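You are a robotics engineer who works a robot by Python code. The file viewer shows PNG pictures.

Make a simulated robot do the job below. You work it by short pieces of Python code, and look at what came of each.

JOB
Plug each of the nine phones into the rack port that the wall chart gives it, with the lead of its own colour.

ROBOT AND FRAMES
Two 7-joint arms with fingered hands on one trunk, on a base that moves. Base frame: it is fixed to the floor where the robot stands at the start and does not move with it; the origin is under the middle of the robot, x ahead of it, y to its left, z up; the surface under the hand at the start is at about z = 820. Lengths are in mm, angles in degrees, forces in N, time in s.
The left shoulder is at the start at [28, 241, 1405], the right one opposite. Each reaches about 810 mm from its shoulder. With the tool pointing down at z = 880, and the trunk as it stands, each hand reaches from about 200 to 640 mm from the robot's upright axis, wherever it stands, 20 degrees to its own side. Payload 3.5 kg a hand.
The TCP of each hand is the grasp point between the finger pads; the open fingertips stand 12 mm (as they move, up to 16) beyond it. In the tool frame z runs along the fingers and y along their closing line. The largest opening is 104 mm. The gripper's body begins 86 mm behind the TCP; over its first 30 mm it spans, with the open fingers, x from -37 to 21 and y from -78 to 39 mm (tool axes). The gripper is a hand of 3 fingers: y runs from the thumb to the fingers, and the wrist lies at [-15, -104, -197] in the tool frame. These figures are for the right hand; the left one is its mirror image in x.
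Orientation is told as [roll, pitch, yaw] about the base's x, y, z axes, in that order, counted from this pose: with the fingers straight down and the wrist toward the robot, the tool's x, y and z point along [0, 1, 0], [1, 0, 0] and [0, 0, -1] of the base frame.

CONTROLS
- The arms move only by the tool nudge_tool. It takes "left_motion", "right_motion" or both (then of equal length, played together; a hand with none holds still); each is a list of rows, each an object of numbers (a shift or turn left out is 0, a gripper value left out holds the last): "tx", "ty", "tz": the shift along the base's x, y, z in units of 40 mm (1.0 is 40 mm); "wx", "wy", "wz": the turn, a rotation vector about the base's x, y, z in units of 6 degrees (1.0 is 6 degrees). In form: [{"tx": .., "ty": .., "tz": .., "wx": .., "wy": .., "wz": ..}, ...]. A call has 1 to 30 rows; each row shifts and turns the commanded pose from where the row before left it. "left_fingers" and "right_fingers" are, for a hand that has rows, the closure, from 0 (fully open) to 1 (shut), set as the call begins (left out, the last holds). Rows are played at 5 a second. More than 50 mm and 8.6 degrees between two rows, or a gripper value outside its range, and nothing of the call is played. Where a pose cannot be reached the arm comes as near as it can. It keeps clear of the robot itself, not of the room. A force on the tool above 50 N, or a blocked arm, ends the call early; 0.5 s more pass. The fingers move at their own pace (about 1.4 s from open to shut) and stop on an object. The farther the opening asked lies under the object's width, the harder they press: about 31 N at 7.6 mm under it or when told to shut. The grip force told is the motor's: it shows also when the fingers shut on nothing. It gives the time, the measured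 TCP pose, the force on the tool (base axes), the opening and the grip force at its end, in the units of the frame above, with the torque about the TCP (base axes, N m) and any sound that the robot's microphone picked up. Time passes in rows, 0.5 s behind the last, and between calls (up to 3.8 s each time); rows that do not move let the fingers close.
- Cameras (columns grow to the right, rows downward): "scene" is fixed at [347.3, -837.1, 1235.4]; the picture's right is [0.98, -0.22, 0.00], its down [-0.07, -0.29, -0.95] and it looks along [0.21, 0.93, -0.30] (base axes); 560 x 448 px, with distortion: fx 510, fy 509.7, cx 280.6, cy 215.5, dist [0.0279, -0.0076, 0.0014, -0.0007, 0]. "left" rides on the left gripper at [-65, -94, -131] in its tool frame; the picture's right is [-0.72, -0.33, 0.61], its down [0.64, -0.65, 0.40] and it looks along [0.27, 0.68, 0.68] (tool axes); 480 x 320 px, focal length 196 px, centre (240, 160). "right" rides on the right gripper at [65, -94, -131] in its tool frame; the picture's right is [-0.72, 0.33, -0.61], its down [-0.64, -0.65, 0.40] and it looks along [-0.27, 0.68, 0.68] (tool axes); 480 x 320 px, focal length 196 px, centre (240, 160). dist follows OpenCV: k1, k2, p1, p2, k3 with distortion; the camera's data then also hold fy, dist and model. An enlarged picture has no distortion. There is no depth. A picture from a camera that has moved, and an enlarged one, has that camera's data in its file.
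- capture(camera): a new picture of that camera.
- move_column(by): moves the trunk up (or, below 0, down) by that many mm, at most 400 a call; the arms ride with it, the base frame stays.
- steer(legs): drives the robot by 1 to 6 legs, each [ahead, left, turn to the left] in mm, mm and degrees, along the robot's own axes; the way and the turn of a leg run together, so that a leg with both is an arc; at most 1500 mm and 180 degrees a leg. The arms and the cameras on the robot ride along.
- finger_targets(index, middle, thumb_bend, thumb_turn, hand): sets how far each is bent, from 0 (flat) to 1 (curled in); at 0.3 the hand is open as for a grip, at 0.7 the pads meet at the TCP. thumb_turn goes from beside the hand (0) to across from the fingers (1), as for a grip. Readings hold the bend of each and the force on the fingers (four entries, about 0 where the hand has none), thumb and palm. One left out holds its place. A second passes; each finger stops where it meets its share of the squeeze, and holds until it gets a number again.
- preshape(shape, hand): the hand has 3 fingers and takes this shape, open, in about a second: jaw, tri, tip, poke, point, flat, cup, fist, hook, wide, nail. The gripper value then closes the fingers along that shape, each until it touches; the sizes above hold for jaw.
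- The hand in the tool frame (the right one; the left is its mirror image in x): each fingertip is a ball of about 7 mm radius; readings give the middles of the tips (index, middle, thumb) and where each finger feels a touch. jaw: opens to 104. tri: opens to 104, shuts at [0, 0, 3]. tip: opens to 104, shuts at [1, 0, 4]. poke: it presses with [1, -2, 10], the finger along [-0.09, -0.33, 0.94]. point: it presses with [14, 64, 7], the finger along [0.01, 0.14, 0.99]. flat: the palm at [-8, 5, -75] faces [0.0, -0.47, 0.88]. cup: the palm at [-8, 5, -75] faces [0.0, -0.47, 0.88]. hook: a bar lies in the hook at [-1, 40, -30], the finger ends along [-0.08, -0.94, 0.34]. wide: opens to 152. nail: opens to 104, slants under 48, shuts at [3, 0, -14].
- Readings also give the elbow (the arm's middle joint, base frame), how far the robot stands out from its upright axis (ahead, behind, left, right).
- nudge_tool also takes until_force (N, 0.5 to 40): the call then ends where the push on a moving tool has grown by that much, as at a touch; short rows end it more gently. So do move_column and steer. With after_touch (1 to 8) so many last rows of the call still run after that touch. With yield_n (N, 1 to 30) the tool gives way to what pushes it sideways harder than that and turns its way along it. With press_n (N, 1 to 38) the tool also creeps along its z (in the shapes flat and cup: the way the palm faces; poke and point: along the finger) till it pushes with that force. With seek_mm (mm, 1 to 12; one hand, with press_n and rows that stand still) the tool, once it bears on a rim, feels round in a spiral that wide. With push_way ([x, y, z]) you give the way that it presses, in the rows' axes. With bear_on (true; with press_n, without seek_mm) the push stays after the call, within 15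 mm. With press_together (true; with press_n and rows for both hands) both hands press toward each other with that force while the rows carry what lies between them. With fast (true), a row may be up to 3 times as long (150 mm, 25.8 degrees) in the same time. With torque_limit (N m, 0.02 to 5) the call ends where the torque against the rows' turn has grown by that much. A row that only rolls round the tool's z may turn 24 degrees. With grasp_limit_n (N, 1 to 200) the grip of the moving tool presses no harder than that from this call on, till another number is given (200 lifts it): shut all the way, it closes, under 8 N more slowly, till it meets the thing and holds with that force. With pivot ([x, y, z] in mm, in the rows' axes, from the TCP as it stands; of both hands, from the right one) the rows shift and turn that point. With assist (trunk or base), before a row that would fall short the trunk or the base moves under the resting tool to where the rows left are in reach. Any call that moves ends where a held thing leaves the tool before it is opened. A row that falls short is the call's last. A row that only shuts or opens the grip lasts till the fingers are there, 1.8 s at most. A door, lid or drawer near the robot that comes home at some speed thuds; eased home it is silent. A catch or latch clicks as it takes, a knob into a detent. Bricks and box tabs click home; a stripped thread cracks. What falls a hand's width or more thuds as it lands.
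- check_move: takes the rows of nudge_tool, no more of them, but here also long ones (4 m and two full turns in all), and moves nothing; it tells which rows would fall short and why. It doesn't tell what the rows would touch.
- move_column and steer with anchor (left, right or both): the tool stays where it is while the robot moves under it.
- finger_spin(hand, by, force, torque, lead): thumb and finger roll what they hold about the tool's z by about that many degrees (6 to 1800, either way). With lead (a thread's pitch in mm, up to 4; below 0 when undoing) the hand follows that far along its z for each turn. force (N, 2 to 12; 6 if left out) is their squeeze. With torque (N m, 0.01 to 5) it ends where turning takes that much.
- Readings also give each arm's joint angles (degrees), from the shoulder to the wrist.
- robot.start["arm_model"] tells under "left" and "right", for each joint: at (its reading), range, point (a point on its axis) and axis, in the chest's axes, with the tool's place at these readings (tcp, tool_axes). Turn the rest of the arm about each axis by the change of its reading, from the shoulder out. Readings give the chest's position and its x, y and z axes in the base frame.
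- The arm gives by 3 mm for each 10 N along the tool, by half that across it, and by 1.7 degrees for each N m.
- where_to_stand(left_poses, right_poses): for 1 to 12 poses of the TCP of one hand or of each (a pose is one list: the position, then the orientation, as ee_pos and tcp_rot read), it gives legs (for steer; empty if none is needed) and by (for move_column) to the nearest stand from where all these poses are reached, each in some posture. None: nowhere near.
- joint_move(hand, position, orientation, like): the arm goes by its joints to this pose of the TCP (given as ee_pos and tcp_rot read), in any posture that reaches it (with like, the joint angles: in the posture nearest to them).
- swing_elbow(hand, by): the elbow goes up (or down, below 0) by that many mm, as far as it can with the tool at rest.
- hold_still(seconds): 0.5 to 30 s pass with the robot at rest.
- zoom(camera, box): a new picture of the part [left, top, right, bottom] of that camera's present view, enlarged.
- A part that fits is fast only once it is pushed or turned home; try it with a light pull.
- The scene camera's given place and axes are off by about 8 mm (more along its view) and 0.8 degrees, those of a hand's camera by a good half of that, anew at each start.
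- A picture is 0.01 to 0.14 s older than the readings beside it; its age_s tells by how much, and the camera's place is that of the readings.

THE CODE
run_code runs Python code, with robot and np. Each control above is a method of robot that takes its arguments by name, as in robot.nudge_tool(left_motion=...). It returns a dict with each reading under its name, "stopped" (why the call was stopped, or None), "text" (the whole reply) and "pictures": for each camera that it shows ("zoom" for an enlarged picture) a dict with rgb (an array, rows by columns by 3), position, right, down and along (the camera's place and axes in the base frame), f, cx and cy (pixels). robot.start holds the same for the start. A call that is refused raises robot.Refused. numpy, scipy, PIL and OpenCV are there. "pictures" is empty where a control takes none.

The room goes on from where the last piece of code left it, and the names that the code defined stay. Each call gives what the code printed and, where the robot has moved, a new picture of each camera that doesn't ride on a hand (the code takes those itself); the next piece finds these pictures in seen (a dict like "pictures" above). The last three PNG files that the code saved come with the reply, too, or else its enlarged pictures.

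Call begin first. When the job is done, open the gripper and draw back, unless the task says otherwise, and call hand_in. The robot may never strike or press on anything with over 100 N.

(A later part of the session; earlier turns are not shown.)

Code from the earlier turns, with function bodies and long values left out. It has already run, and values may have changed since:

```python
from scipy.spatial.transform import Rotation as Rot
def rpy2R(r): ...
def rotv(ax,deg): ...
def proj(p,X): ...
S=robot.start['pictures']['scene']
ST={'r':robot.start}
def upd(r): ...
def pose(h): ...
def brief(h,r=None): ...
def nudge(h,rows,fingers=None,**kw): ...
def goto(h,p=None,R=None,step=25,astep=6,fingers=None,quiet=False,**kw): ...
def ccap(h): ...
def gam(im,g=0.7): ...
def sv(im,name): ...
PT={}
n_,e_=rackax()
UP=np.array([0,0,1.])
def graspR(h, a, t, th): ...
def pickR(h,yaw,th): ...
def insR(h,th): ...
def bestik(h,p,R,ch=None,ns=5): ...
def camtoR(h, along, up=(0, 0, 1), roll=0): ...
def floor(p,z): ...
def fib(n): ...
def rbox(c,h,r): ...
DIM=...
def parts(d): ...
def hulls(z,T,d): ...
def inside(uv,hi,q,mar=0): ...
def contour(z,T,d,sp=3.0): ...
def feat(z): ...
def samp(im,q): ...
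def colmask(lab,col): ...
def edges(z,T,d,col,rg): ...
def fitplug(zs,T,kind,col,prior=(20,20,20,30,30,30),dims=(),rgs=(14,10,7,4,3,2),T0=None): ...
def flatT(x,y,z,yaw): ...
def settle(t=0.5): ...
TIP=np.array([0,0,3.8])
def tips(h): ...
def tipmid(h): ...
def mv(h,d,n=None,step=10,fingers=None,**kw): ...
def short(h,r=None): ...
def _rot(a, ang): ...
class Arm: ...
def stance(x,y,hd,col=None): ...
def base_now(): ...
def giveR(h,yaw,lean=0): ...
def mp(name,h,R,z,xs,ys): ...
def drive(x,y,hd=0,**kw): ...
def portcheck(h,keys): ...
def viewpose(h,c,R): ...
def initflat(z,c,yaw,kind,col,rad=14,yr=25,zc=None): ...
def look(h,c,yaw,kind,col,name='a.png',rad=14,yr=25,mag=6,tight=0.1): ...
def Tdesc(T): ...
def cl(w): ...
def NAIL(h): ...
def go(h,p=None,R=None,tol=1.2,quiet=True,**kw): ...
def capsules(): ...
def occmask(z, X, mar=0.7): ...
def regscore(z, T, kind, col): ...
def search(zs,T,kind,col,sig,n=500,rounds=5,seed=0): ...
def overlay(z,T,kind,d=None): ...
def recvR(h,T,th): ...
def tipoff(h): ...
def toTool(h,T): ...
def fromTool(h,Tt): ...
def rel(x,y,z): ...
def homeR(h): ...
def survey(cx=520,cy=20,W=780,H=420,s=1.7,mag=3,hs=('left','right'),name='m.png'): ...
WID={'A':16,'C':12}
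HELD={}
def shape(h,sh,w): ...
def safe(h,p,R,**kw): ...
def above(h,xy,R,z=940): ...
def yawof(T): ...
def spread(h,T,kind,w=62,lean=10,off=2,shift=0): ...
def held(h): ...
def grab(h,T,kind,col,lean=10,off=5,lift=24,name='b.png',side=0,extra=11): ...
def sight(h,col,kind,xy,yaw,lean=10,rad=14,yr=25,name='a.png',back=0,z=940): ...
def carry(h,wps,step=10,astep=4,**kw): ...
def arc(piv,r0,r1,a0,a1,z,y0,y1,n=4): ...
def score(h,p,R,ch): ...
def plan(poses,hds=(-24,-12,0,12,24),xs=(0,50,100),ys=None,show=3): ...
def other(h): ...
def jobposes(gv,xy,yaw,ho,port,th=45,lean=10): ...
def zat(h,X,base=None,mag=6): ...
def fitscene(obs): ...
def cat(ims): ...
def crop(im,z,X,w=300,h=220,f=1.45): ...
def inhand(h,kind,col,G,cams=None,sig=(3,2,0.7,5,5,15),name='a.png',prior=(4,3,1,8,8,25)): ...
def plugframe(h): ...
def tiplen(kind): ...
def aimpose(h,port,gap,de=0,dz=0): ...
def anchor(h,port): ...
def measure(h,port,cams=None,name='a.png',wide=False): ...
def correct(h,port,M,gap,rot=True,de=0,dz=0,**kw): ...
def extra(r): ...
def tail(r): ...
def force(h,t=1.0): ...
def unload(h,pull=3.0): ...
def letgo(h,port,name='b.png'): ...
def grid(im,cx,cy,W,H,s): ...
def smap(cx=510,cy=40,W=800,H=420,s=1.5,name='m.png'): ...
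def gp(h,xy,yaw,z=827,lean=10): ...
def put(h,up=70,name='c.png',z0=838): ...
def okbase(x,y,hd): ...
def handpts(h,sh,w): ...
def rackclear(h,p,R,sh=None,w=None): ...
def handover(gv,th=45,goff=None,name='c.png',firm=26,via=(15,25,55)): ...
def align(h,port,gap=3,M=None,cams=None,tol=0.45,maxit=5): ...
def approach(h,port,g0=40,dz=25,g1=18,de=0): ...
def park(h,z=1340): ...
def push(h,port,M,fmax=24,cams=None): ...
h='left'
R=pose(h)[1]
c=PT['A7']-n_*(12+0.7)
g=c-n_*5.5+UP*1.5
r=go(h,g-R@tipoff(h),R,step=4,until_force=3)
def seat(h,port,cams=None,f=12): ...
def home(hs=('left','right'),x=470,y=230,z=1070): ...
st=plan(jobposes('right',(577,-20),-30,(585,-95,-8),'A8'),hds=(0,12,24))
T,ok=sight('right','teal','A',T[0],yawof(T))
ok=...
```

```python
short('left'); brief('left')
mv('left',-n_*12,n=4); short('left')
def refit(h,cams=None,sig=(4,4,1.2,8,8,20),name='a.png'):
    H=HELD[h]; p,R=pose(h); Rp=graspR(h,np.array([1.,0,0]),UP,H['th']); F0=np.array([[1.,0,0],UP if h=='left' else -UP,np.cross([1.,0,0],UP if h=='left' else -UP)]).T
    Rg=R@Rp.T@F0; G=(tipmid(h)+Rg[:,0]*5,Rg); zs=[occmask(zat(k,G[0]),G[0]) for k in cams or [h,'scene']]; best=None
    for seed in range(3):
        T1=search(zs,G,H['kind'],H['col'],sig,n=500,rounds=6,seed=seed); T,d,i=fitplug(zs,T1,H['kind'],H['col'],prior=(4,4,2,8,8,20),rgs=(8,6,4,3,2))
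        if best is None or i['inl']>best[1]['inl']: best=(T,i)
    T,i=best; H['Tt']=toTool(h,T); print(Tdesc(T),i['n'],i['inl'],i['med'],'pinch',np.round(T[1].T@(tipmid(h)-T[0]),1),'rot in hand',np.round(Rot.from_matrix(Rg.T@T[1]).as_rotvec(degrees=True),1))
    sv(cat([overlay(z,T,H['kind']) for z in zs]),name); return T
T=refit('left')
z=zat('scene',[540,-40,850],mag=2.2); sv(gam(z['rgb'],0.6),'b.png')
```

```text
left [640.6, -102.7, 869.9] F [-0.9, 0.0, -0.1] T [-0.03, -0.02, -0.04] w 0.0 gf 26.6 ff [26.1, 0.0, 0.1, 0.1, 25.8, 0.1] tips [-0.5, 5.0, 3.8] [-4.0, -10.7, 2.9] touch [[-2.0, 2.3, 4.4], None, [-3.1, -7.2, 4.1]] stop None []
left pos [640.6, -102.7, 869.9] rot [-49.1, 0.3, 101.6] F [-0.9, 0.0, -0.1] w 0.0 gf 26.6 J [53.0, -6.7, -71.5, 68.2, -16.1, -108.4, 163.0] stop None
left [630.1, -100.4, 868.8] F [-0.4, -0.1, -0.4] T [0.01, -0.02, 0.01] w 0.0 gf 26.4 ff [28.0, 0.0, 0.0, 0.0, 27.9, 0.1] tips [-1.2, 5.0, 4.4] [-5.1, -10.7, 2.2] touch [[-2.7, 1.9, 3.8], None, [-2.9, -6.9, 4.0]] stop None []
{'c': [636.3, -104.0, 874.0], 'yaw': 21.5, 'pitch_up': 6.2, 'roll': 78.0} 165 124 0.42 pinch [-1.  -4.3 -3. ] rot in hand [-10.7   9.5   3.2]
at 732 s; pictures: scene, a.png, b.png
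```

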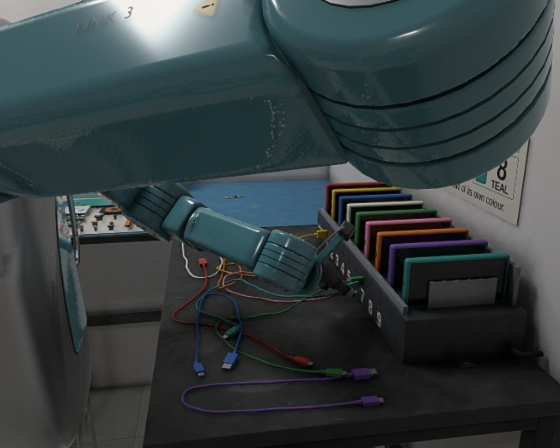

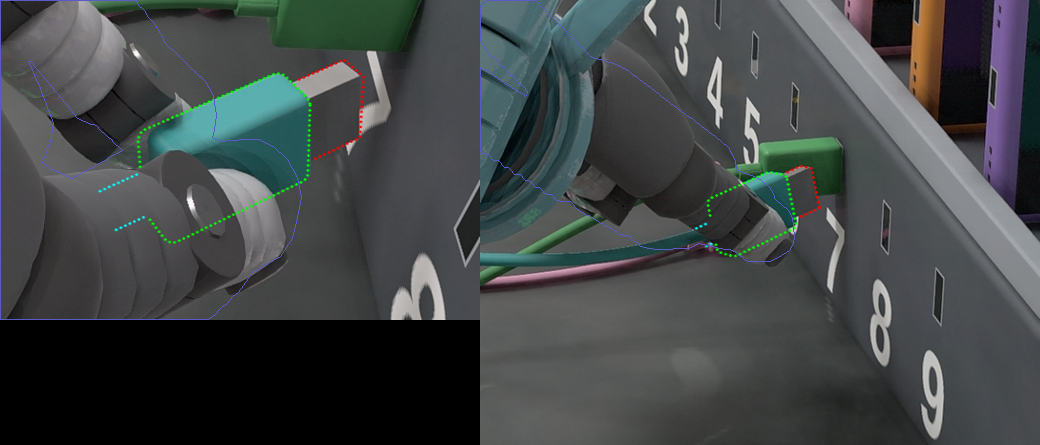

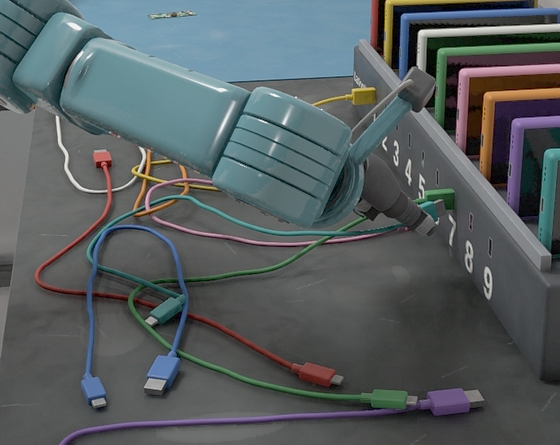

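```python
nudge('left',[{}]*4,1.0,grasp_limit_n=12); short('left'); T=refit('left')
nudge('left',[{}]*5); short('left')
```

```text
left [630.0, -100.4, 869.0] F [-0.7, 0.0, -0.5] T [-0.02, 0.01, -0.03] w 0.0 gf 12.2 ff [13.5, 0.0, 0.0, 0.0, 13.6, 0.0] tips [-5.8, 2.5, 4.1] [4.2, -11.9, 2.6] touch [[-2.8, 0.1, 3.9], None, [0.9, -7.5, 2.6]] stop None []
{'c': [637.2, -106.5, 865.3], 'yaw': -1.6, 'pitch_up': -3.5, 'roll': 106.3} 75 42 0.88 pinch [-3.5  1.3 -2.5] rot in hand [ 16.5 -14.3  -5.6]
left [630.0, -100.4, 869.0] F [-0.2, 0.5, -0.4] T [-0.02, 0.0, -0.03] w 0.0 gf 11.8 ff [11.7, 0.0, 0.0, 0.1, 11.5, 0.0] tips [-1.4, 7.0, 4.8] [-2.4, -10.8, 3.4] touch [[-3.1, 2.6, 4.5], None, [-2.0, -5.8, 4.5]] stop None []
at 735 s; pictures: scene, a.png
```

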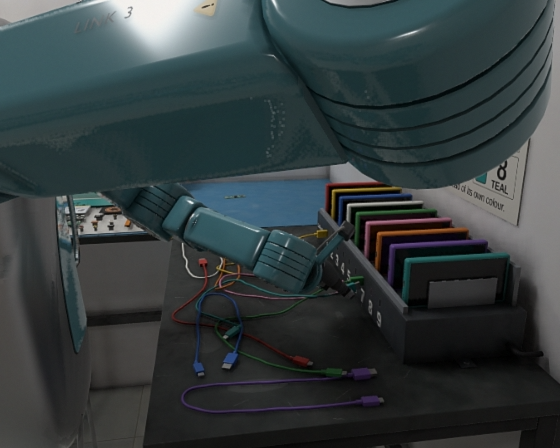

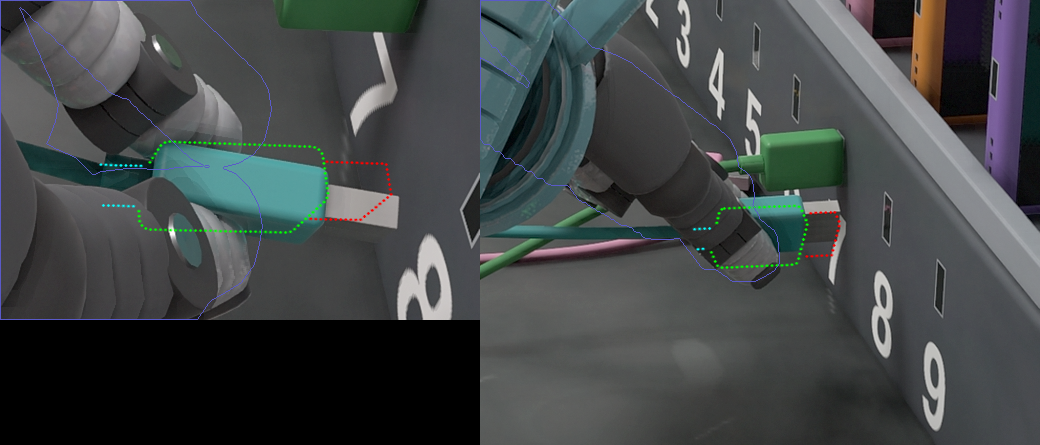

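```python
for i in range(4): settle(0.7); print(ST['r']['left_fingertips'][0],ST['r']['left_fingertips'][2],ST['r']['left_finger forces'][0])
T=refit('left')
```

```text
[-6.2, 4.7, 5.2] [-1.3, -11.9, 3.5] 13.6
[-6.2, 4.7, 5.2] [-2.7, -11.8, 4.4] 14.3
[-3.8, 5.2, 5.7] [-5.7, -12.2, 4.4] 13.1
[-0.8, 5.0, 3.6] [-4.9, -12.6, 3.5] 14.5
{'c': [636.6, -104.5, 875.2], 'yaw': 23.9, 'pitch_up': 10.8, 'roll': 78.6} 170 137 0.34 pinch [-1.9 -5.6 -2.9] rot in hand [-9.3 11.4  7.9]
at 738 s; pictures: scene, a.png
```

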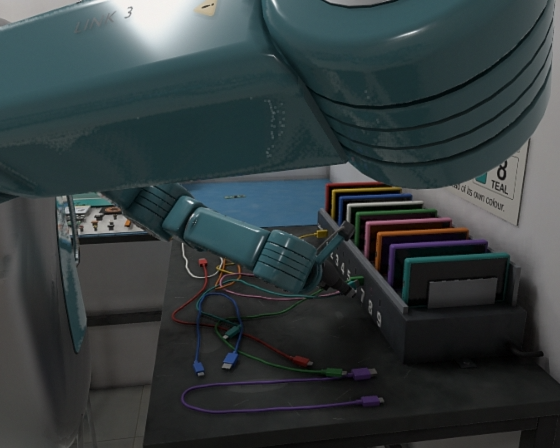

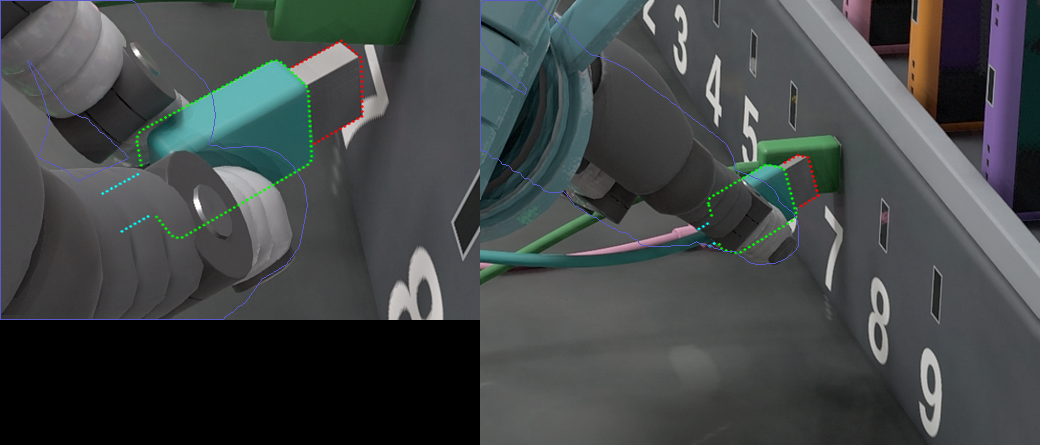

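```python
nudge('left',[{}]*2,1.0,grasp_limit_n=5)
for i in range(6): settle(0.6); print(ST['r']['left_fingertips'][0],ST['r']['left_fingertips'][2],ST['r']['left_finger forces'][0],ST['r']['left_gripper_force'])
T=refit('left')
```

```text
[-2.2, 7.1, 4.5] [-1.8, -12.0, 2.8] 7.3 5.5
[-2.2, 7.1, 4.5] [-1.2, -12.2, 3.9] 6.9 5.1
[-2.2, 7.1, 4.5] [-1.2, -12.2, 3.9] 6.9 5.2
[-2.2, 7.1, 4.5] [-1.2, -12.2, 3.9] 6.9 4.7
[-2.2, 7.1, 4.5] [-1.2, -12.2, 3.9] 7.0 5.2
[-2.2, 7.1, 4.5] [-1.2, -12.2, 3.9] 6.9 5.2
{'c': [637.8, -103.1, 869.8], 'yaw': 4.7, 'pitch_up': 12.0, 'roll': 89.1} 182 175 0.26 pinch [-3.4 -1.6 -1.4] rot in hand [-1.5 -6.9  7.8]
at 743 s; pictures: scene, a.png
```

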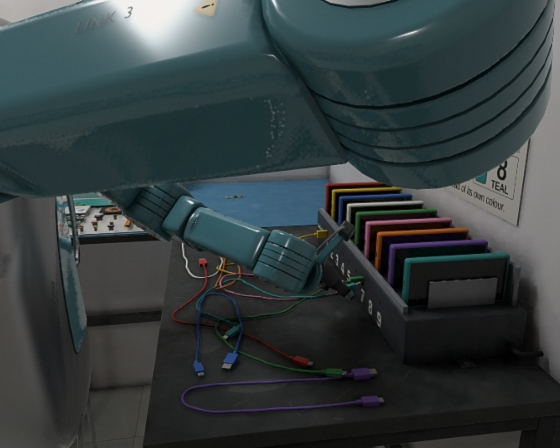

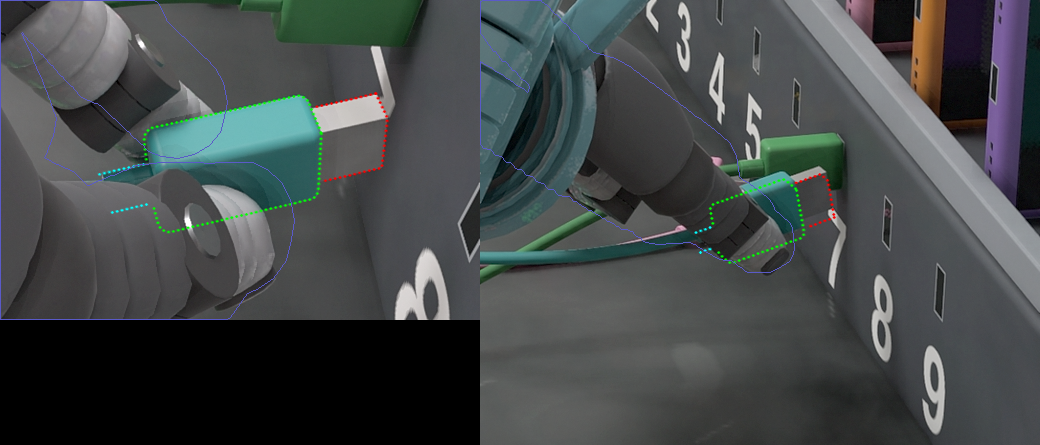

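```python
handover.__defaults__=(45,None,'c.png',12,(15,25,55))
def good(M): i=M['info']; return i['inl']>=75 and i['inl']>0.72*i['n']
def align(h,port,gap=3,M=None,cams=None,tol=0.45,maxit=6):
    M=M or measure(h,port,cams,wide=True)
    for it in range(maxit):
        if not good(M):
            refit(h,cams); M=measure(h,port,cams,wide=True)
            if not good(M): return M,False
        ang=max(abs(M['yaw']),abs(M['pitch']),abs(M['roll'])/2)
        if abs(M['gap']-gap)<1.5 and abs(M['right'])<tol and abs(M['up'])<tol*1.3 and ang<2: return M,True
        far=max(abs(M['right']),abs(M['up']))>5 or ang>6
        correct(h,port,M,max(gap+8,M['gap']-6) if far else gap if M['gap']<gap+8 else gap+2.5,rot=ang>1.2); M=measure(h,port,cams,wide=True)
    return M,False
def push(h,port,M,fmax=22,cams=None,grip=20):
    kind=HELD[h]['kind']; full=DIM[kind]['Ls']; log=[]; snap=False
    r=mv(h,n_*(M['gap']+3.5),step=1); snap|='snap' in tail(r); F=force(h,0.5); M=measure(h,port,cams,wide=True); log.append(np.round(F,1).tolist())
    if M['gap']>-0.7 and F[0]<-2.5: print('not entering',log); return M,False
    for i in range(12):
        if snap or -M['gap']>full-0.7: break
        de=float(np.clip(-M['yaw']*0.15+F[1]*0.15,-0.6,0.6)); dz=float(np.clip(F[2]*0.1+M['pitch']*0.1,-0.4,0.4))
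        st=min(3.0,max(1.0,(fmax+F[0])/2.2)); r=mv(h,n_*st+e_*de+UP*dz,n=3,fingers=1.0,grasp_limit_n=grip if i else 16); t=tail(r); F=force(h,0.5); t+=tail(ST['r']); snap|='snap' in t; log.append(np.round(F,1).tolist()+([t] if t else []))
        if not snap and (i%2==1 or F[0]<-fmax+2): M=measure(h,port,cams,wide=True)
        if F[0]<-fmax+1 or not held(h) or abs(M['yaw'])>8 or abs(M['pitch'])>8: break
    print('forces',log,'snap',snap)
    if snap: M=seat(h,port,cams,12 if kind=='A' else 9)
    return M,snap
nudge('left',[{}]*4,1.0,grasp_limit_n=12); short('left')
M,ok=align('left','A8'); print(ok); brief('left')
```

```text
left [630.0, -100.4, 869.0] F [-0.6, -0.1, 0.0] T [0.0, 0.0, 0.0] w 0.0 gf 12.4 ff [13.8, 0.1, 0.0, 0.0, 13.8, 0.0] tips [-2.0, 1.0, 3.3] [11.8, -9.0, 1.9] touch [[0.6, -0.9, 3.2], None, [7.1, -6.7, 0.3]] stop None []
{'gap': 20.5, 'right': -6.6, 'up': 0.7, 'yaw': 9.3, 'pitch': 7.5, 'roll': -1.7} 46 27 0.9 pinch [-3.6  0.3  0.2] [([-0.4, -2.5, -1.3], ['A8', 'A9', 'Corange'])]
{'c': [632.0, -106.0, 861.5], 'yaw': 1.9, 'pitch_up': 24.1, 'roll': 86.1} 40 17 1.41 pinch [-1.3  3.  -1.3] rot in hand [ -5.8 -10.3  19.6]
{'gap': 23.5, 'right': -2.1, 'up': 3.9, 'yaw': 4.1, 'pitch': 25.3, 'roll': -1.9} 30 18 0.86 pinch [-0.5  3.8 -1.7] [([-0.4, -2.5, -1.3], ['A8', 'A9', 'Corange'])]
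False
left pos [630.0, -100.4, 869.0] rot [-49.1, 0.4, 101.6] F [-0.6, -0.1, 0.0] w 0.0 gf 12.4 J [55.9, -4.2, -77.9, 72.1, -8.9, -111.7, 167.9] stop None
at 744 s; pictures: scene, a.png
```

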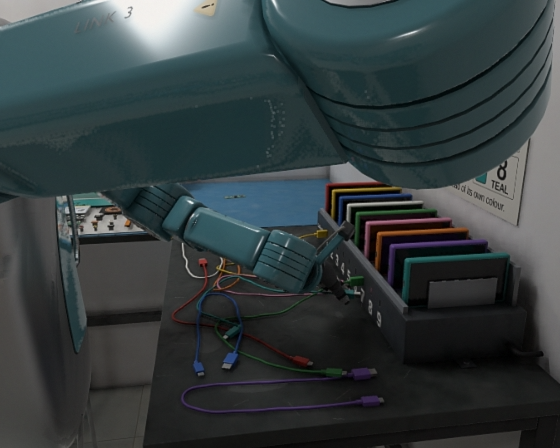

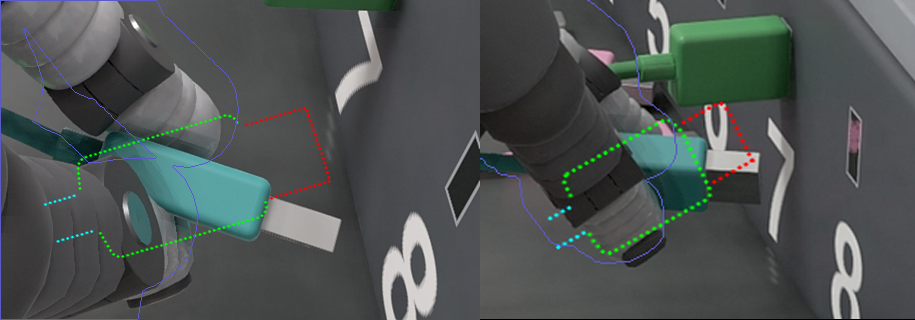

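```python
nudge('left',[{}]*2,1.0,grasp_limit_n=4)
for i in range(5): settle(0.6); print(ST['r']['left_fingertips'][0],ST['r']['left_fingertips'][2],ST['r']['left_finger forces'],ST['r']['left_bend'],ST['r'].get('left_touch'))
T=refit('left')
```

```text
[-1.9, 0.2, 2.2] [10.0, -10.3, 3.4] [10.8, 0.1, 0.0, 0.1, 10.8, 0.1] [0.71, 0.99, 0.7, 1.0] [[0.9, -2.3, 2.9], None, [7.9, -8.0, 2.6]]
[-3.1, -0.8, 3.3] [9.2, -12.2, 2.8] [11.0, 0.0, 0.0, 0.0, 11.1, 0.0] [0.71, 0.99, 0.7, 1.0] [[0.0, -2.7, 2.9], None, [7.3, -7.9, 2.6]]
[-3.1, -0.8, 3.3] [9.2, -12.2, 2.8] [11.0, 0.0, 0.0, 0.0, 11.0, 0.1] [0.71, 0.99, 0.7, 1.0] [[0.1, -2.3, 2.9], None, [7.2, -7.4, 3.6]]
[-3.1, -0.8, 3.3] [9.2, -12.2, 2.8] [11.1, 0.0, 0.1, 0.0, 11.0, 0.1] [0.71, 0.99, 0.7, 1.0] [[-0.9, -3.7, 3.1], None, [7.1, -8.6, 3.2]]
[-3.1, -0.8, 3.3] [9.2, -12.2, 2.8] [11.1, 0.0, 0.0, 0.0, 11.2, 0.0] [0.71, 0.99, 0.7, 1.0] [[0.6, -2.7, 3.2], None, [7.1, -8.4, 3.0]]
{'c': [632.0, -109.8, 863.2], 'yaw': 3.4, 'pitch_up': 23.3, 'roll': 84.3} 52 17 1.39 pinch [ 0.4  1.8 -2.9] rot in hand [-7.2 -9.  18.7]
at 748 s; pictures: scene, a.png
```

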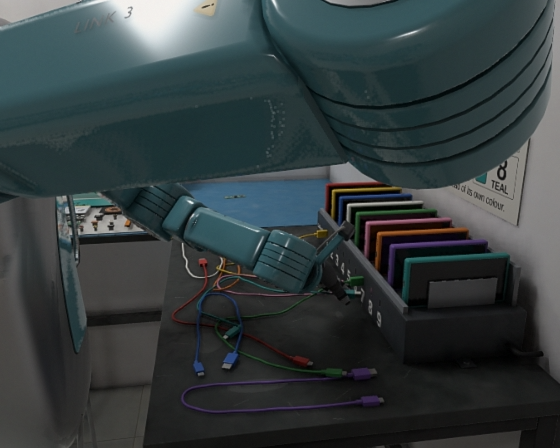

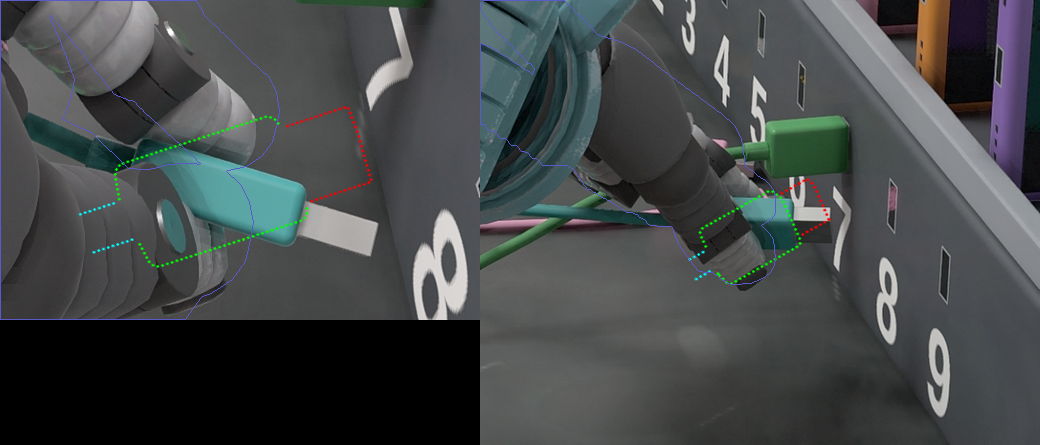

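```python
mv('left',[-25,-35,0],step=6); short('left')
m=tipmid('left'); mv('left',[0,0,842-m[2]],step=6); r=mv('left',[0,0,-14],n=10,until_force=2.5); short('left')
nudge('left',[{}]*5,cl(30)); z=zat('left',tipmid('left'),mag=3); mv('left',[-10,0,30],step=10); mv('left',[-10,30,70],step=20); HELD.pop('left'); short('left')
sv(gam(z['rgb']),'a.png'); home(('left',)); smap()
```

```text
left [604.1, -136.0, 869.2] F [-0.1, 0.4, -0.4] T [-0.02, 0.0, 0.01] w 0.0 gf 3.9 ff [10.9, 0.0, 0.0, 0.0, 10.9, 0.0] tips [-3.1, -0.8, 3.3] [10.0, -11.4, 2.8] touch [[0.3, -3.4, 3.2], None, [7.6, -7.6, 3.6]] stop None []
left [605.0, -136.6, 838.7] F [0.7, -0.9, 1.0] T [0.0, 0.01, 0.01] w 0.0 gf 4.1 ff [11.1, 0.0, 0.1, 0.0, 12.1, 0.1] tips [-2.4, 0.7, 3.3] [10.0, -12.6, 2.9] touch [[-0.2, -3.7, 2.6], None, [7.6, -9.1, 3.0]] stop stopped in row 7 (left hand): the force on the tool changed by as much as was asked; the commanded pose now lies on the row's line, as far along as the tool got []
left [584.2, -106.8, 938.6] F [0.1, -0.4, 0.9] T [0.01, 0.0, -0.02] w 30.7 gf 0.0 ff [0.0, 0.1, 0.0, 0.0, 0.0, 0.0] tips [0.1, 22.6, 2.8] [0.2, -22.9, 2.8] touch None stop None []
at 762 s; pictures: scene, a.png, m.png
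```

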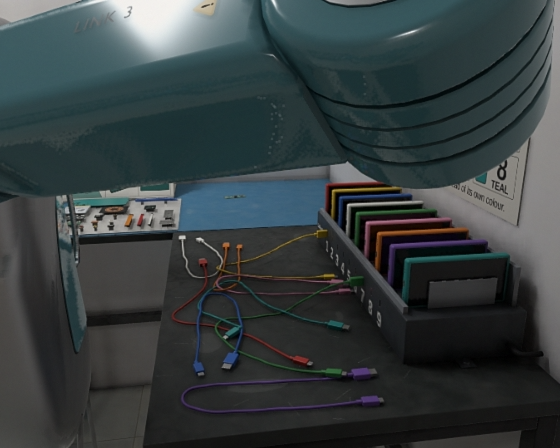

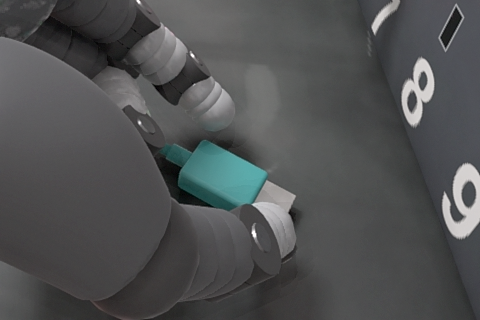

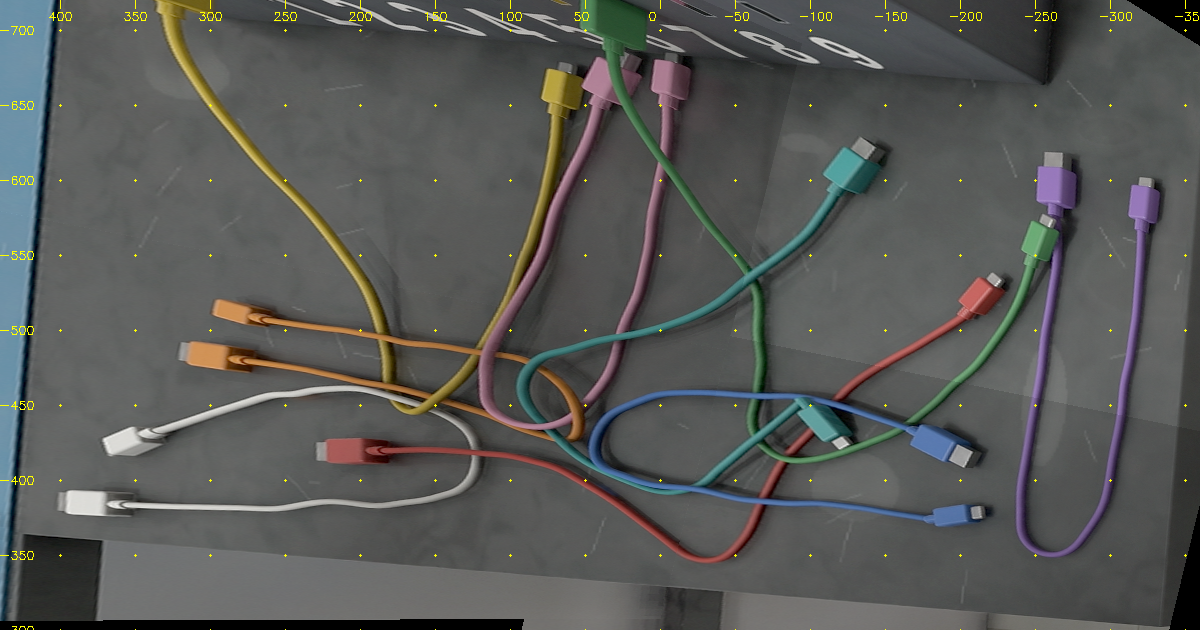

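```python
handover.__defaults__=(45,None,'c.png',8,(15,25,55))
def skew(h): a,b=tips(h); return np.round([a[0]-b[0],(a[1]+b[1])/2,a[2]-b[2]],1)
def park(h,z=1340):
    b=base_now(); p=rel(470,-150 if h=='right' else 150,z); R=rpy2R([0,-40,b[2]+(25 if h=='right' else -25)])
    q=pose(h)[0]
    if q[2]<1040: goto(h,[q[0]-20,q[1]+(-30 if h=='right' else 30),1050],None,step=30,quiet=True)
    r=goto(h,p,R,35,7.5,quiet=True)
    if np.linalg.norm(pose(h)[0]-p)>10: print('park short',pose(h)[0],p)
    if h=='right' and ST['r']['right_elbow'][2]<1190 and b[1]>-215: upd(robot.swing_elbow(hand='right',by=float(1215-ST['r']['right_elbow'][2])))
    print('elbow',ST['r'][h+'_elbow'])
# look toward the scene camera with the right hand camera: is there a stand or housing?
b=ccap('right'); print(proj(b,S['position']),(S['position']-b['position'])@b['along'])
upd(robot.swing_elbow(hand='right',by=-120)); home(('right',))
T,ok=sight('right','teal','A',(605,-130),-33,back=10,z=990)
if ok and grab('right',T,'A','teal',off=5.5):
    if carry('right',[(595,-125,880,-28),(582,-105,912,-15)]):
        handover('right'); print(skew('left')); settle(1); print(skew('left')); park('right'); print(skew('left'))
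```

```text
[  72.798 -186.333] -237.23429006795186
teal A {'c': [605.9, -133.0, 823.0], 'yaw': -35.1, 'pitch_up': -1.5, 'roll': -0.6} 235 228 0.18
tips at z 828.4 [[5.2, 16.0, -7.0], None, None] w 12.5
right [614.4, -138.3, 837.5] F [-0.1, -0.5, 0.4] T [-0.01, 0.03, 0.04] w 11.8 gf 2.7 ff [2.9, 0.0, 0.0, 0.1, 2.8, 0.0] tips [3.6, 12.0, -14.3] [3.8, -14.9, -15.7] touch [[3.3, 6.3, -13.1], None, [1.6, -8.7, -15.0]] stop None []
right [592.8, -105.5, 900.1] F [-0.3, 0.1, -0.4] T [0.0, -0.01, 0.06] w 11.8 gf 3.5 ff [2.8, 0.0, 0.0, 0.0, 2.8, 0.0] tips [3.6, 12.0, -14.3] [1.5, -15.0, -15.7] touch [[2.7, 6.6, -13.4], None, [2.0, -8.8, -14.7]] stop None []
in giver {'c': [582.0, -103.3, 908.7], 'yaw': -16.0, 'pitch_up': 0.4, 'roll': -2.1} 161 139 0.23 pinch at [ 6.  -1.   5.7]
approach error [-0.2 -0.3 -1.2] None
in receiver {'c': [582.3, -108.2, 908.5], 'yaw': -16.3, 'pitch_up': 6.4, 'roll': -0.6} 135 135 0.17 pinch at [-8.   3.9  1.1] grip 8.1
[-1.  -1.8  1.2]
[-1.  -1.8  1.2]
elbow [484.5, -577.3, 1188.3]
[-1.  -1.8  1.2]
at 803 s; pictures: scene, a.png, b.png, c.png
```

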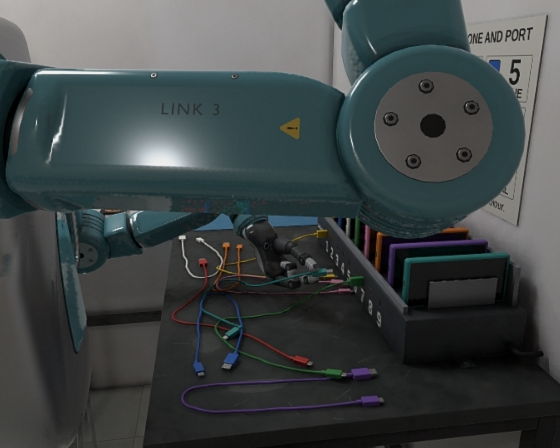

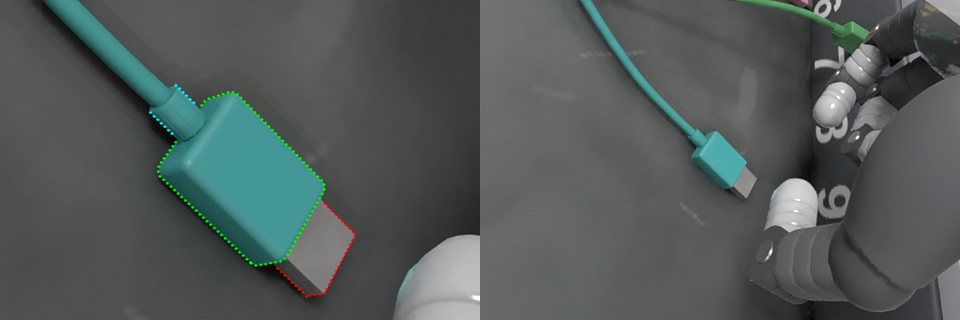

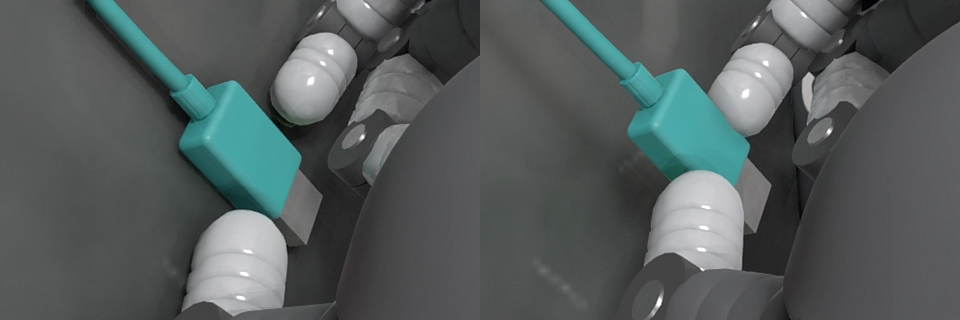

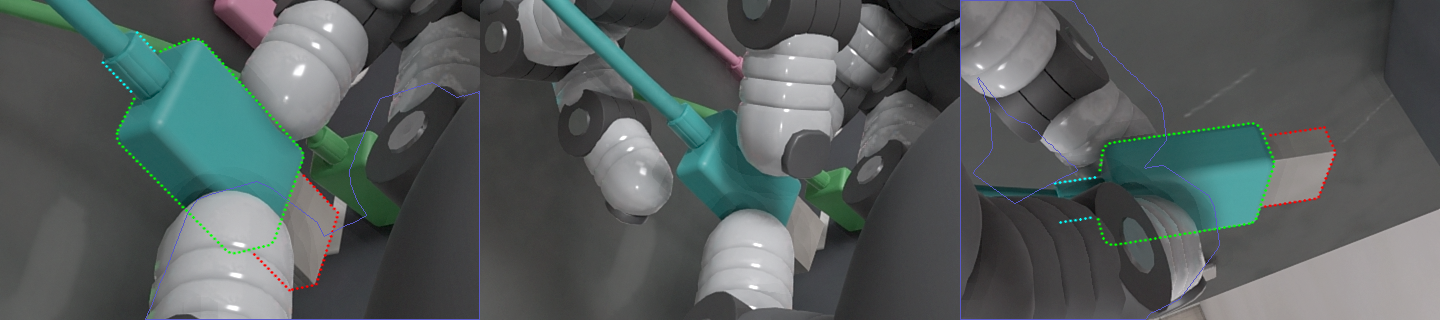

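```python
approach('left','A8',dz=30); print(skew('left')); M,ok=align('left','A8'); print(ok,skew('left'))
if ok:
    M,ok=push('left','A8',M); print(skew('left'))
    if ok and M['gap']<-9.4: letgo('left','A8')
```

```text
clear 10.7 [48.2, 0.4, -68.0, 83.6, -17.6, -107.0, 151.2] True
[ 0.8 -1.6  0.9]
{'gap': 18.4, 'right': -3.2, 'up': 2.2, 'yaw': 1.2, 'pitch': 0.2, 'roll': -1.6} 194 181 0.22 pinch [-7.   1.   0.3] [([-0.7, -1.9, -1.5], ['A8', 'A9', 'Corange'])]
{'gap': 3.7, 'right': 1.7, 'up': 0.7, 'yaw': -0.1, 'pitch': -0.1, 'roll': -0.2} 198 180 0.28 pinch [-7.8  0.8 -0.1] [([-0.6, -2.0, -0.7], ['A8', 'A9', 'Corange'])]
{'gap': 2.1, 'right': 0.3, 'up': 0.5, 'yaw': -0.2, 'pitch': -0.1, 'roll': -0.4} 209 192 0.29 pinch [-8.5  1.6 -0.8] [([0.3, -2.8, -1.1], ['A8', 'A9', 'Corange'])]
True [ 0.8 -1.6  0.9]
{'gap': -1.0, 'right': -0.2, 'up': -1.0, 'yaw': 2.5, 'pitch': -1.9, 'roll': 0.0} 214 183 0.44 pinch [-7.7  0.7 -0.6] [([-1.1, -2.3, -1.6], ['A9', 'Corange', 'Cpurple'])]
{'gap': -3.8, 'right': 0.2, 'up': 0.0, 'yaw': -1.6, 'pitch': 0.8, 'roll': 0.5} 157 150 0.25 pinch [-6.3 -0.4 -1.7] [([-0.3, -3.1, -1.0], ['A9', 'Corange', 'Cpurple'])]
{'gap': -5.9, 'right': 0.1, 'up': 0.1, 'yaw': -2.7, 'pitch': 2.0, 'roll': 1.1} 137 132 0.22 pinch [-4.6  1.7 -0. ] [([-1.2, -1.7, -0.7], ['A9', 'Corange', 'Cpurple'])]
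forces [[-2.0, -0.5, -0.4], [-3.4, -0.4, -0.4], [-5.5, 0.5, -0.6], [-7.5, 0.1, 0.1], [-12.8, -1.6, 0.0], [-12.3, -0.5, 0.2, 'heard: snap']] snap True
seat [-12.2  -0.8  -0.3]
{'gap': -10.2, 'right': 0.3, 'up': 0.2, 'yaw': -1.7, 'pitch': 0.4, 'roll': 0.4} 90 90 0.28 pinch [-5.   3.5 -0.1] [([-1.3, -1.4, -1.7], ['A9', 'Corange', 'Cpurple'])]
[-1.4 -0.4  2.3]
{'gap': -10.2, 'right': 0.2, 'up': 0.2, 'yaw': -0.3, 'pitch': 0.9, 'roll': -1.2} 104 101 0.21 pinch [-7.3  1.7 -1.5] [([-0.5, -2.7, -1.1], ['A9', 'Corange', 'Cpurple'])]
light pull [ 3.5 -0.3 -1.1]
left [652.2, -106.1, 869.2] F [0.0, 0.6, 0.4] T [0.01, 0.01, -0.03] w 21.1 gf 0.2 ff [0.0, 0.0, 0.0, 0.0, 0.0, 0.0] tips [0.2, 16.3, 4.0] [0.1, -18.6, 2.9] touch None stop None []
left [604.5, -106.7, 943.4] F [0.2, 0.2, -0.5] T [-0.02, 0.03, 0.01] w 21.1 gf 0.0 ff [0.1, 0.0, 0.0, 0.0, 0.1, 0.1] tips [0.2, 16.3, 4.0] [0.1, -18.6, 2.9] touch None stop None []
at 829 s; pictures: scene, a.png, b.png
```

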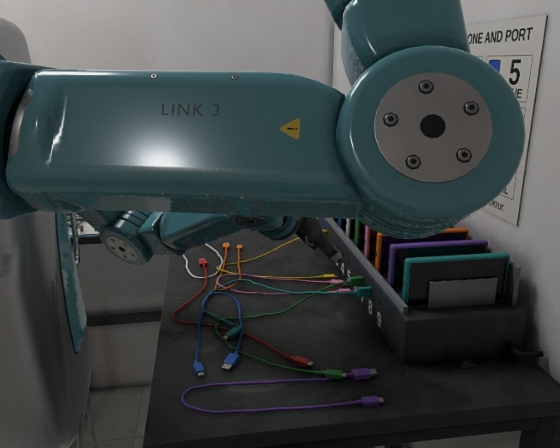

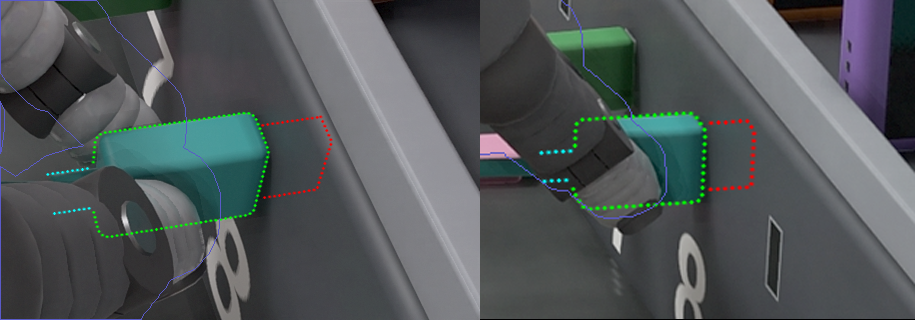

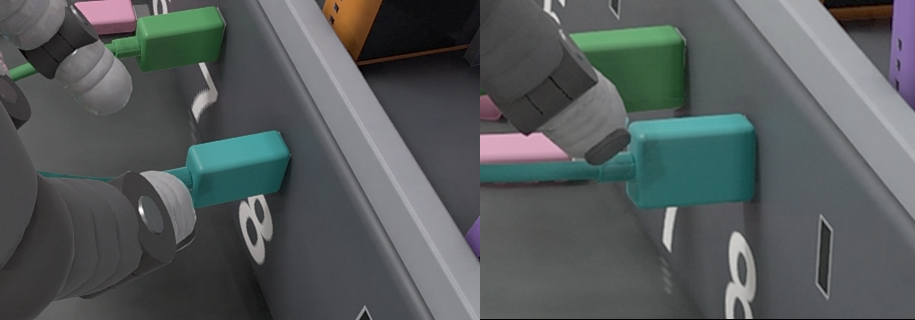

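```python
home(); drive(20,-100,0); drive(20,60,0)
go('left',[450,200,1020],rpy2R([0,15,-15]),tol=None)
survey(cx=510,cy=130,W=440,H=360,s=2.8,hs=('left',),mag=4,name='a.png')
```

```text
base [ 21.1   -99.174  -0.036] [15.1, -95.4, -0.1] [527.0, 240.0, 511.0, 543.0]
base [21.2   57.537  0.085] [18.6, 56.4, 0.2] [527.0, 240.0, 510.0, 543.0]
at 842 s; pictures: scene, a.png
```

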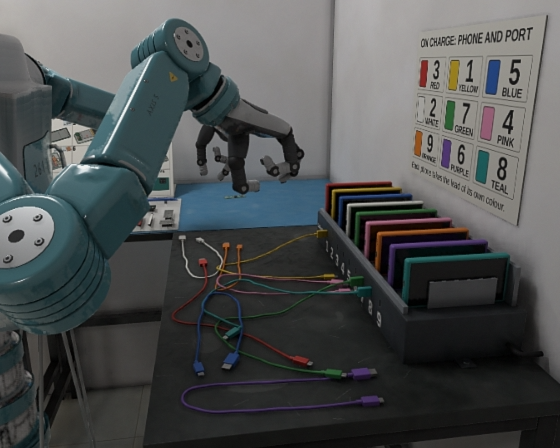

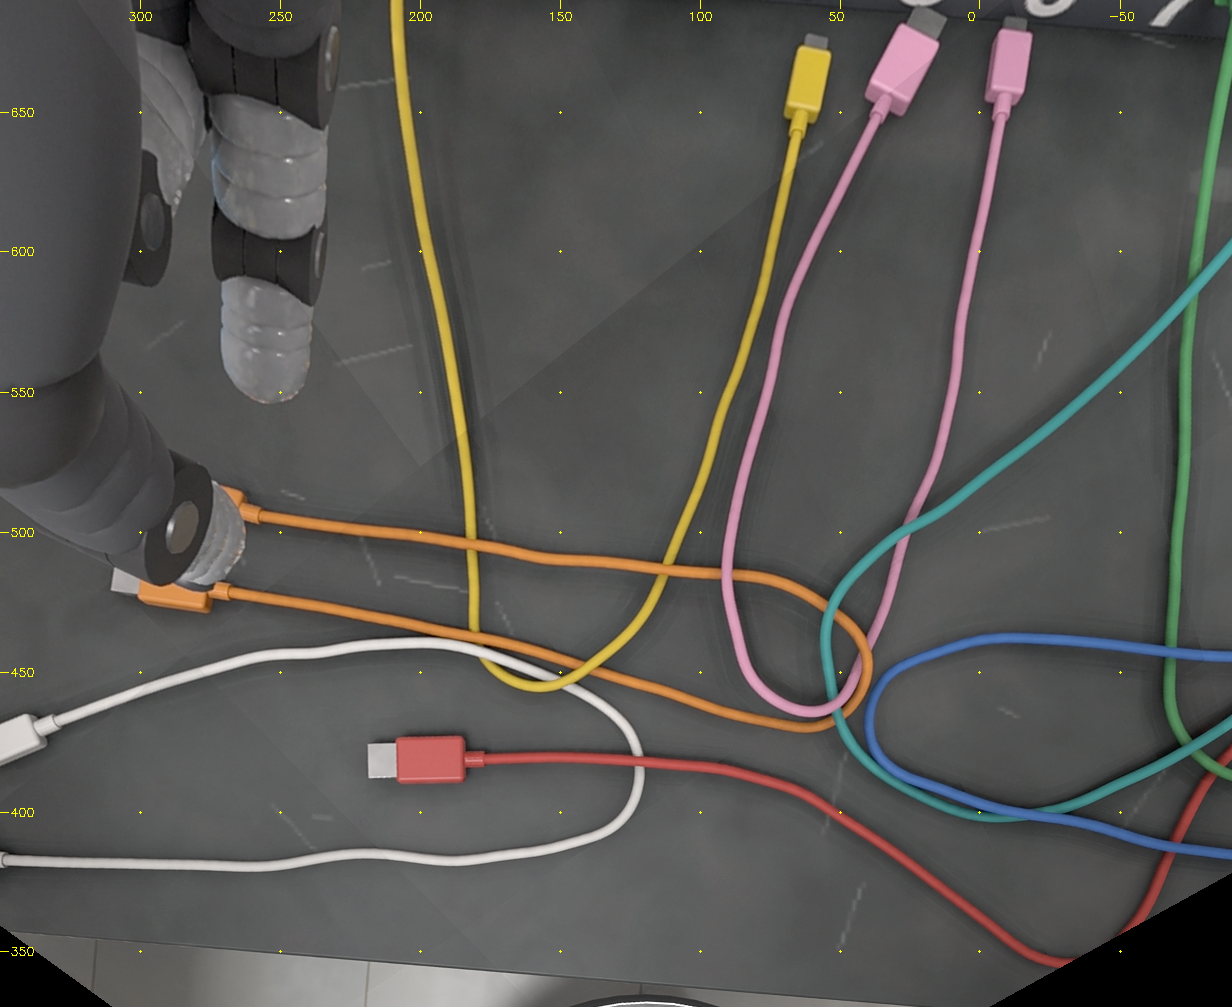

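```python
st=plan([gp('left',(513,278),80),gp('left',(590,130),15,900),gp('left',(570,0),-20,900),gp('left',(535,-120),-42)],hds=(-36,-24,-12,0),xs=(-40,20,80))
home(); drive(*st)
T,ok=sight('left','orange','C',(513,278),80,rad=18)
```

```text
(np.float64(37.3), 80, -200, 0, [42.0, 59.0, 52.0, 49.0])
(np.float64(37.1), 80, -225, 0, [46.0, 61.0, 50.0, 50.0])
(np.float64(36.8), 80, -250, 0, [51.0, 59.0, 48.0, 48.0])
base [  80.9   -194.027    0.171] [80.2, -195.0, 0.3] [528.0, 240.0, 571.0, 544.0]
orange C {'c': [510.8, 274.8, 822.5], 'yaw': 73.8, 'pitch_up': -0.9, 'roll': 0.3} 184 178 0.3
at 850 s; pictures: scene, a.png
```

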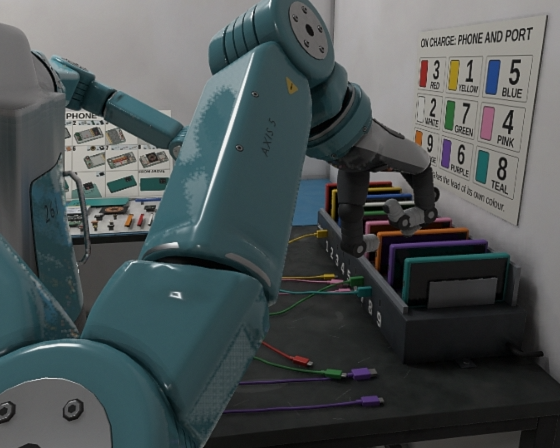

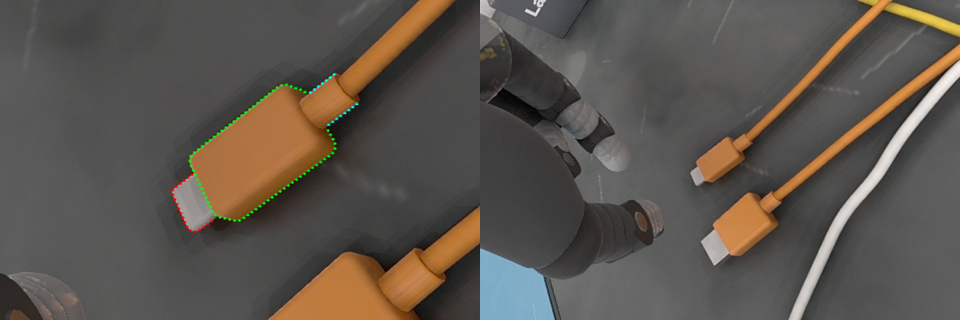

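```python
def spread(h,T,kind,w=62,lean=10,off=2,shift=0,w0=None,dyaw=0):
    R=giveR(h,yawof(T)+dyaw,lean); g=T[0]+T[1][:,0]*off; w0=w0 or WID[kind]+9
    p=pose(h)[0]
    if p[2]<865: mv(h,[0,0,865-p[2]])
    shape(h,'tip',w0); print('rack clear',rackclear(h,np.array([g[0],g[1],829])-R@TIP,R,'tip',w))
    go(h,np.array([g[0],g[1],845])-R@tipoff(h),R); mv(h,[0,0,-9],n=2); r=mv(h,[0,0,-8],n=6,until_force=2); zt=tipmid(h)[2]; mv(h,[0,0,0.5],n=1)
    nudge(h,[{}]*3,cl((w+w0)/2)); nudge(h,[{}]*3,cl(w))
    if shift: mv(h,R[:,1]*shift,step=3); mv(h,-R[:,1]*shift,step=5)
    mv(h,[0,0,25],fingers=cl(w-8)); print('spread at z',round(zt,1))
spread('left',T,'C',w=70,off=-15,w0=13); T,ok=sight('left','orange','C',T[0],yawof(T))
if ok and grab('left',T,'C','orange'):
    ok=carry('left',[(530,250,870,68),(585,185,915,40),(610,100,925,5),(590,10,915,-25),(550,-60,890,-40)])
    go('right',rel(480,-200,1200),homeR('right'),tol=None); smap()
```

```text
rack clear 140.3
spread at z 829.6
orange C {'c': [511.8, 274.4, 822.5], 'yaw': 78.4, 'pitch_up': -1.3, 'roll': 0.6} 180 171 0.32
tips at z 829.0 [[-5.8, 13.9, -7.0], None, None] w 8.4
left [514.3, 286.2, 836.7] F [0.3, -0.1, 0.0] T [0.0, -0.03, 0.02] w 7.9 gf 5.3 ff [4.1, 0.0, 0.0, 0.1, 4.0, 0.0] tips [-5.0, 9.6, -14.4] [-3.0, -13.0, -15.3] touch [[-2.8, 4.8, -11.9], None, [-3.2, -7.0, -14.1]] stop None []
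left [558.7, -70.6, 881.4] F [-0.3, -0.6, -0.8] T [0.0, 0.02, -0.01] w 6.1 gf 2.9 ff [2.1, 0.0, 0.0, 0.1, 2.4, 0.1] tips [-4.1, 9.0, -13.5] [-3.0, -14.0, -15.1] touch [[-0.7, 3.3, -9.2], None, [-3.1, -8.9, -8.5]] stop None []
at 885 s; pictures: scene, a.png, b.png, m.png
```

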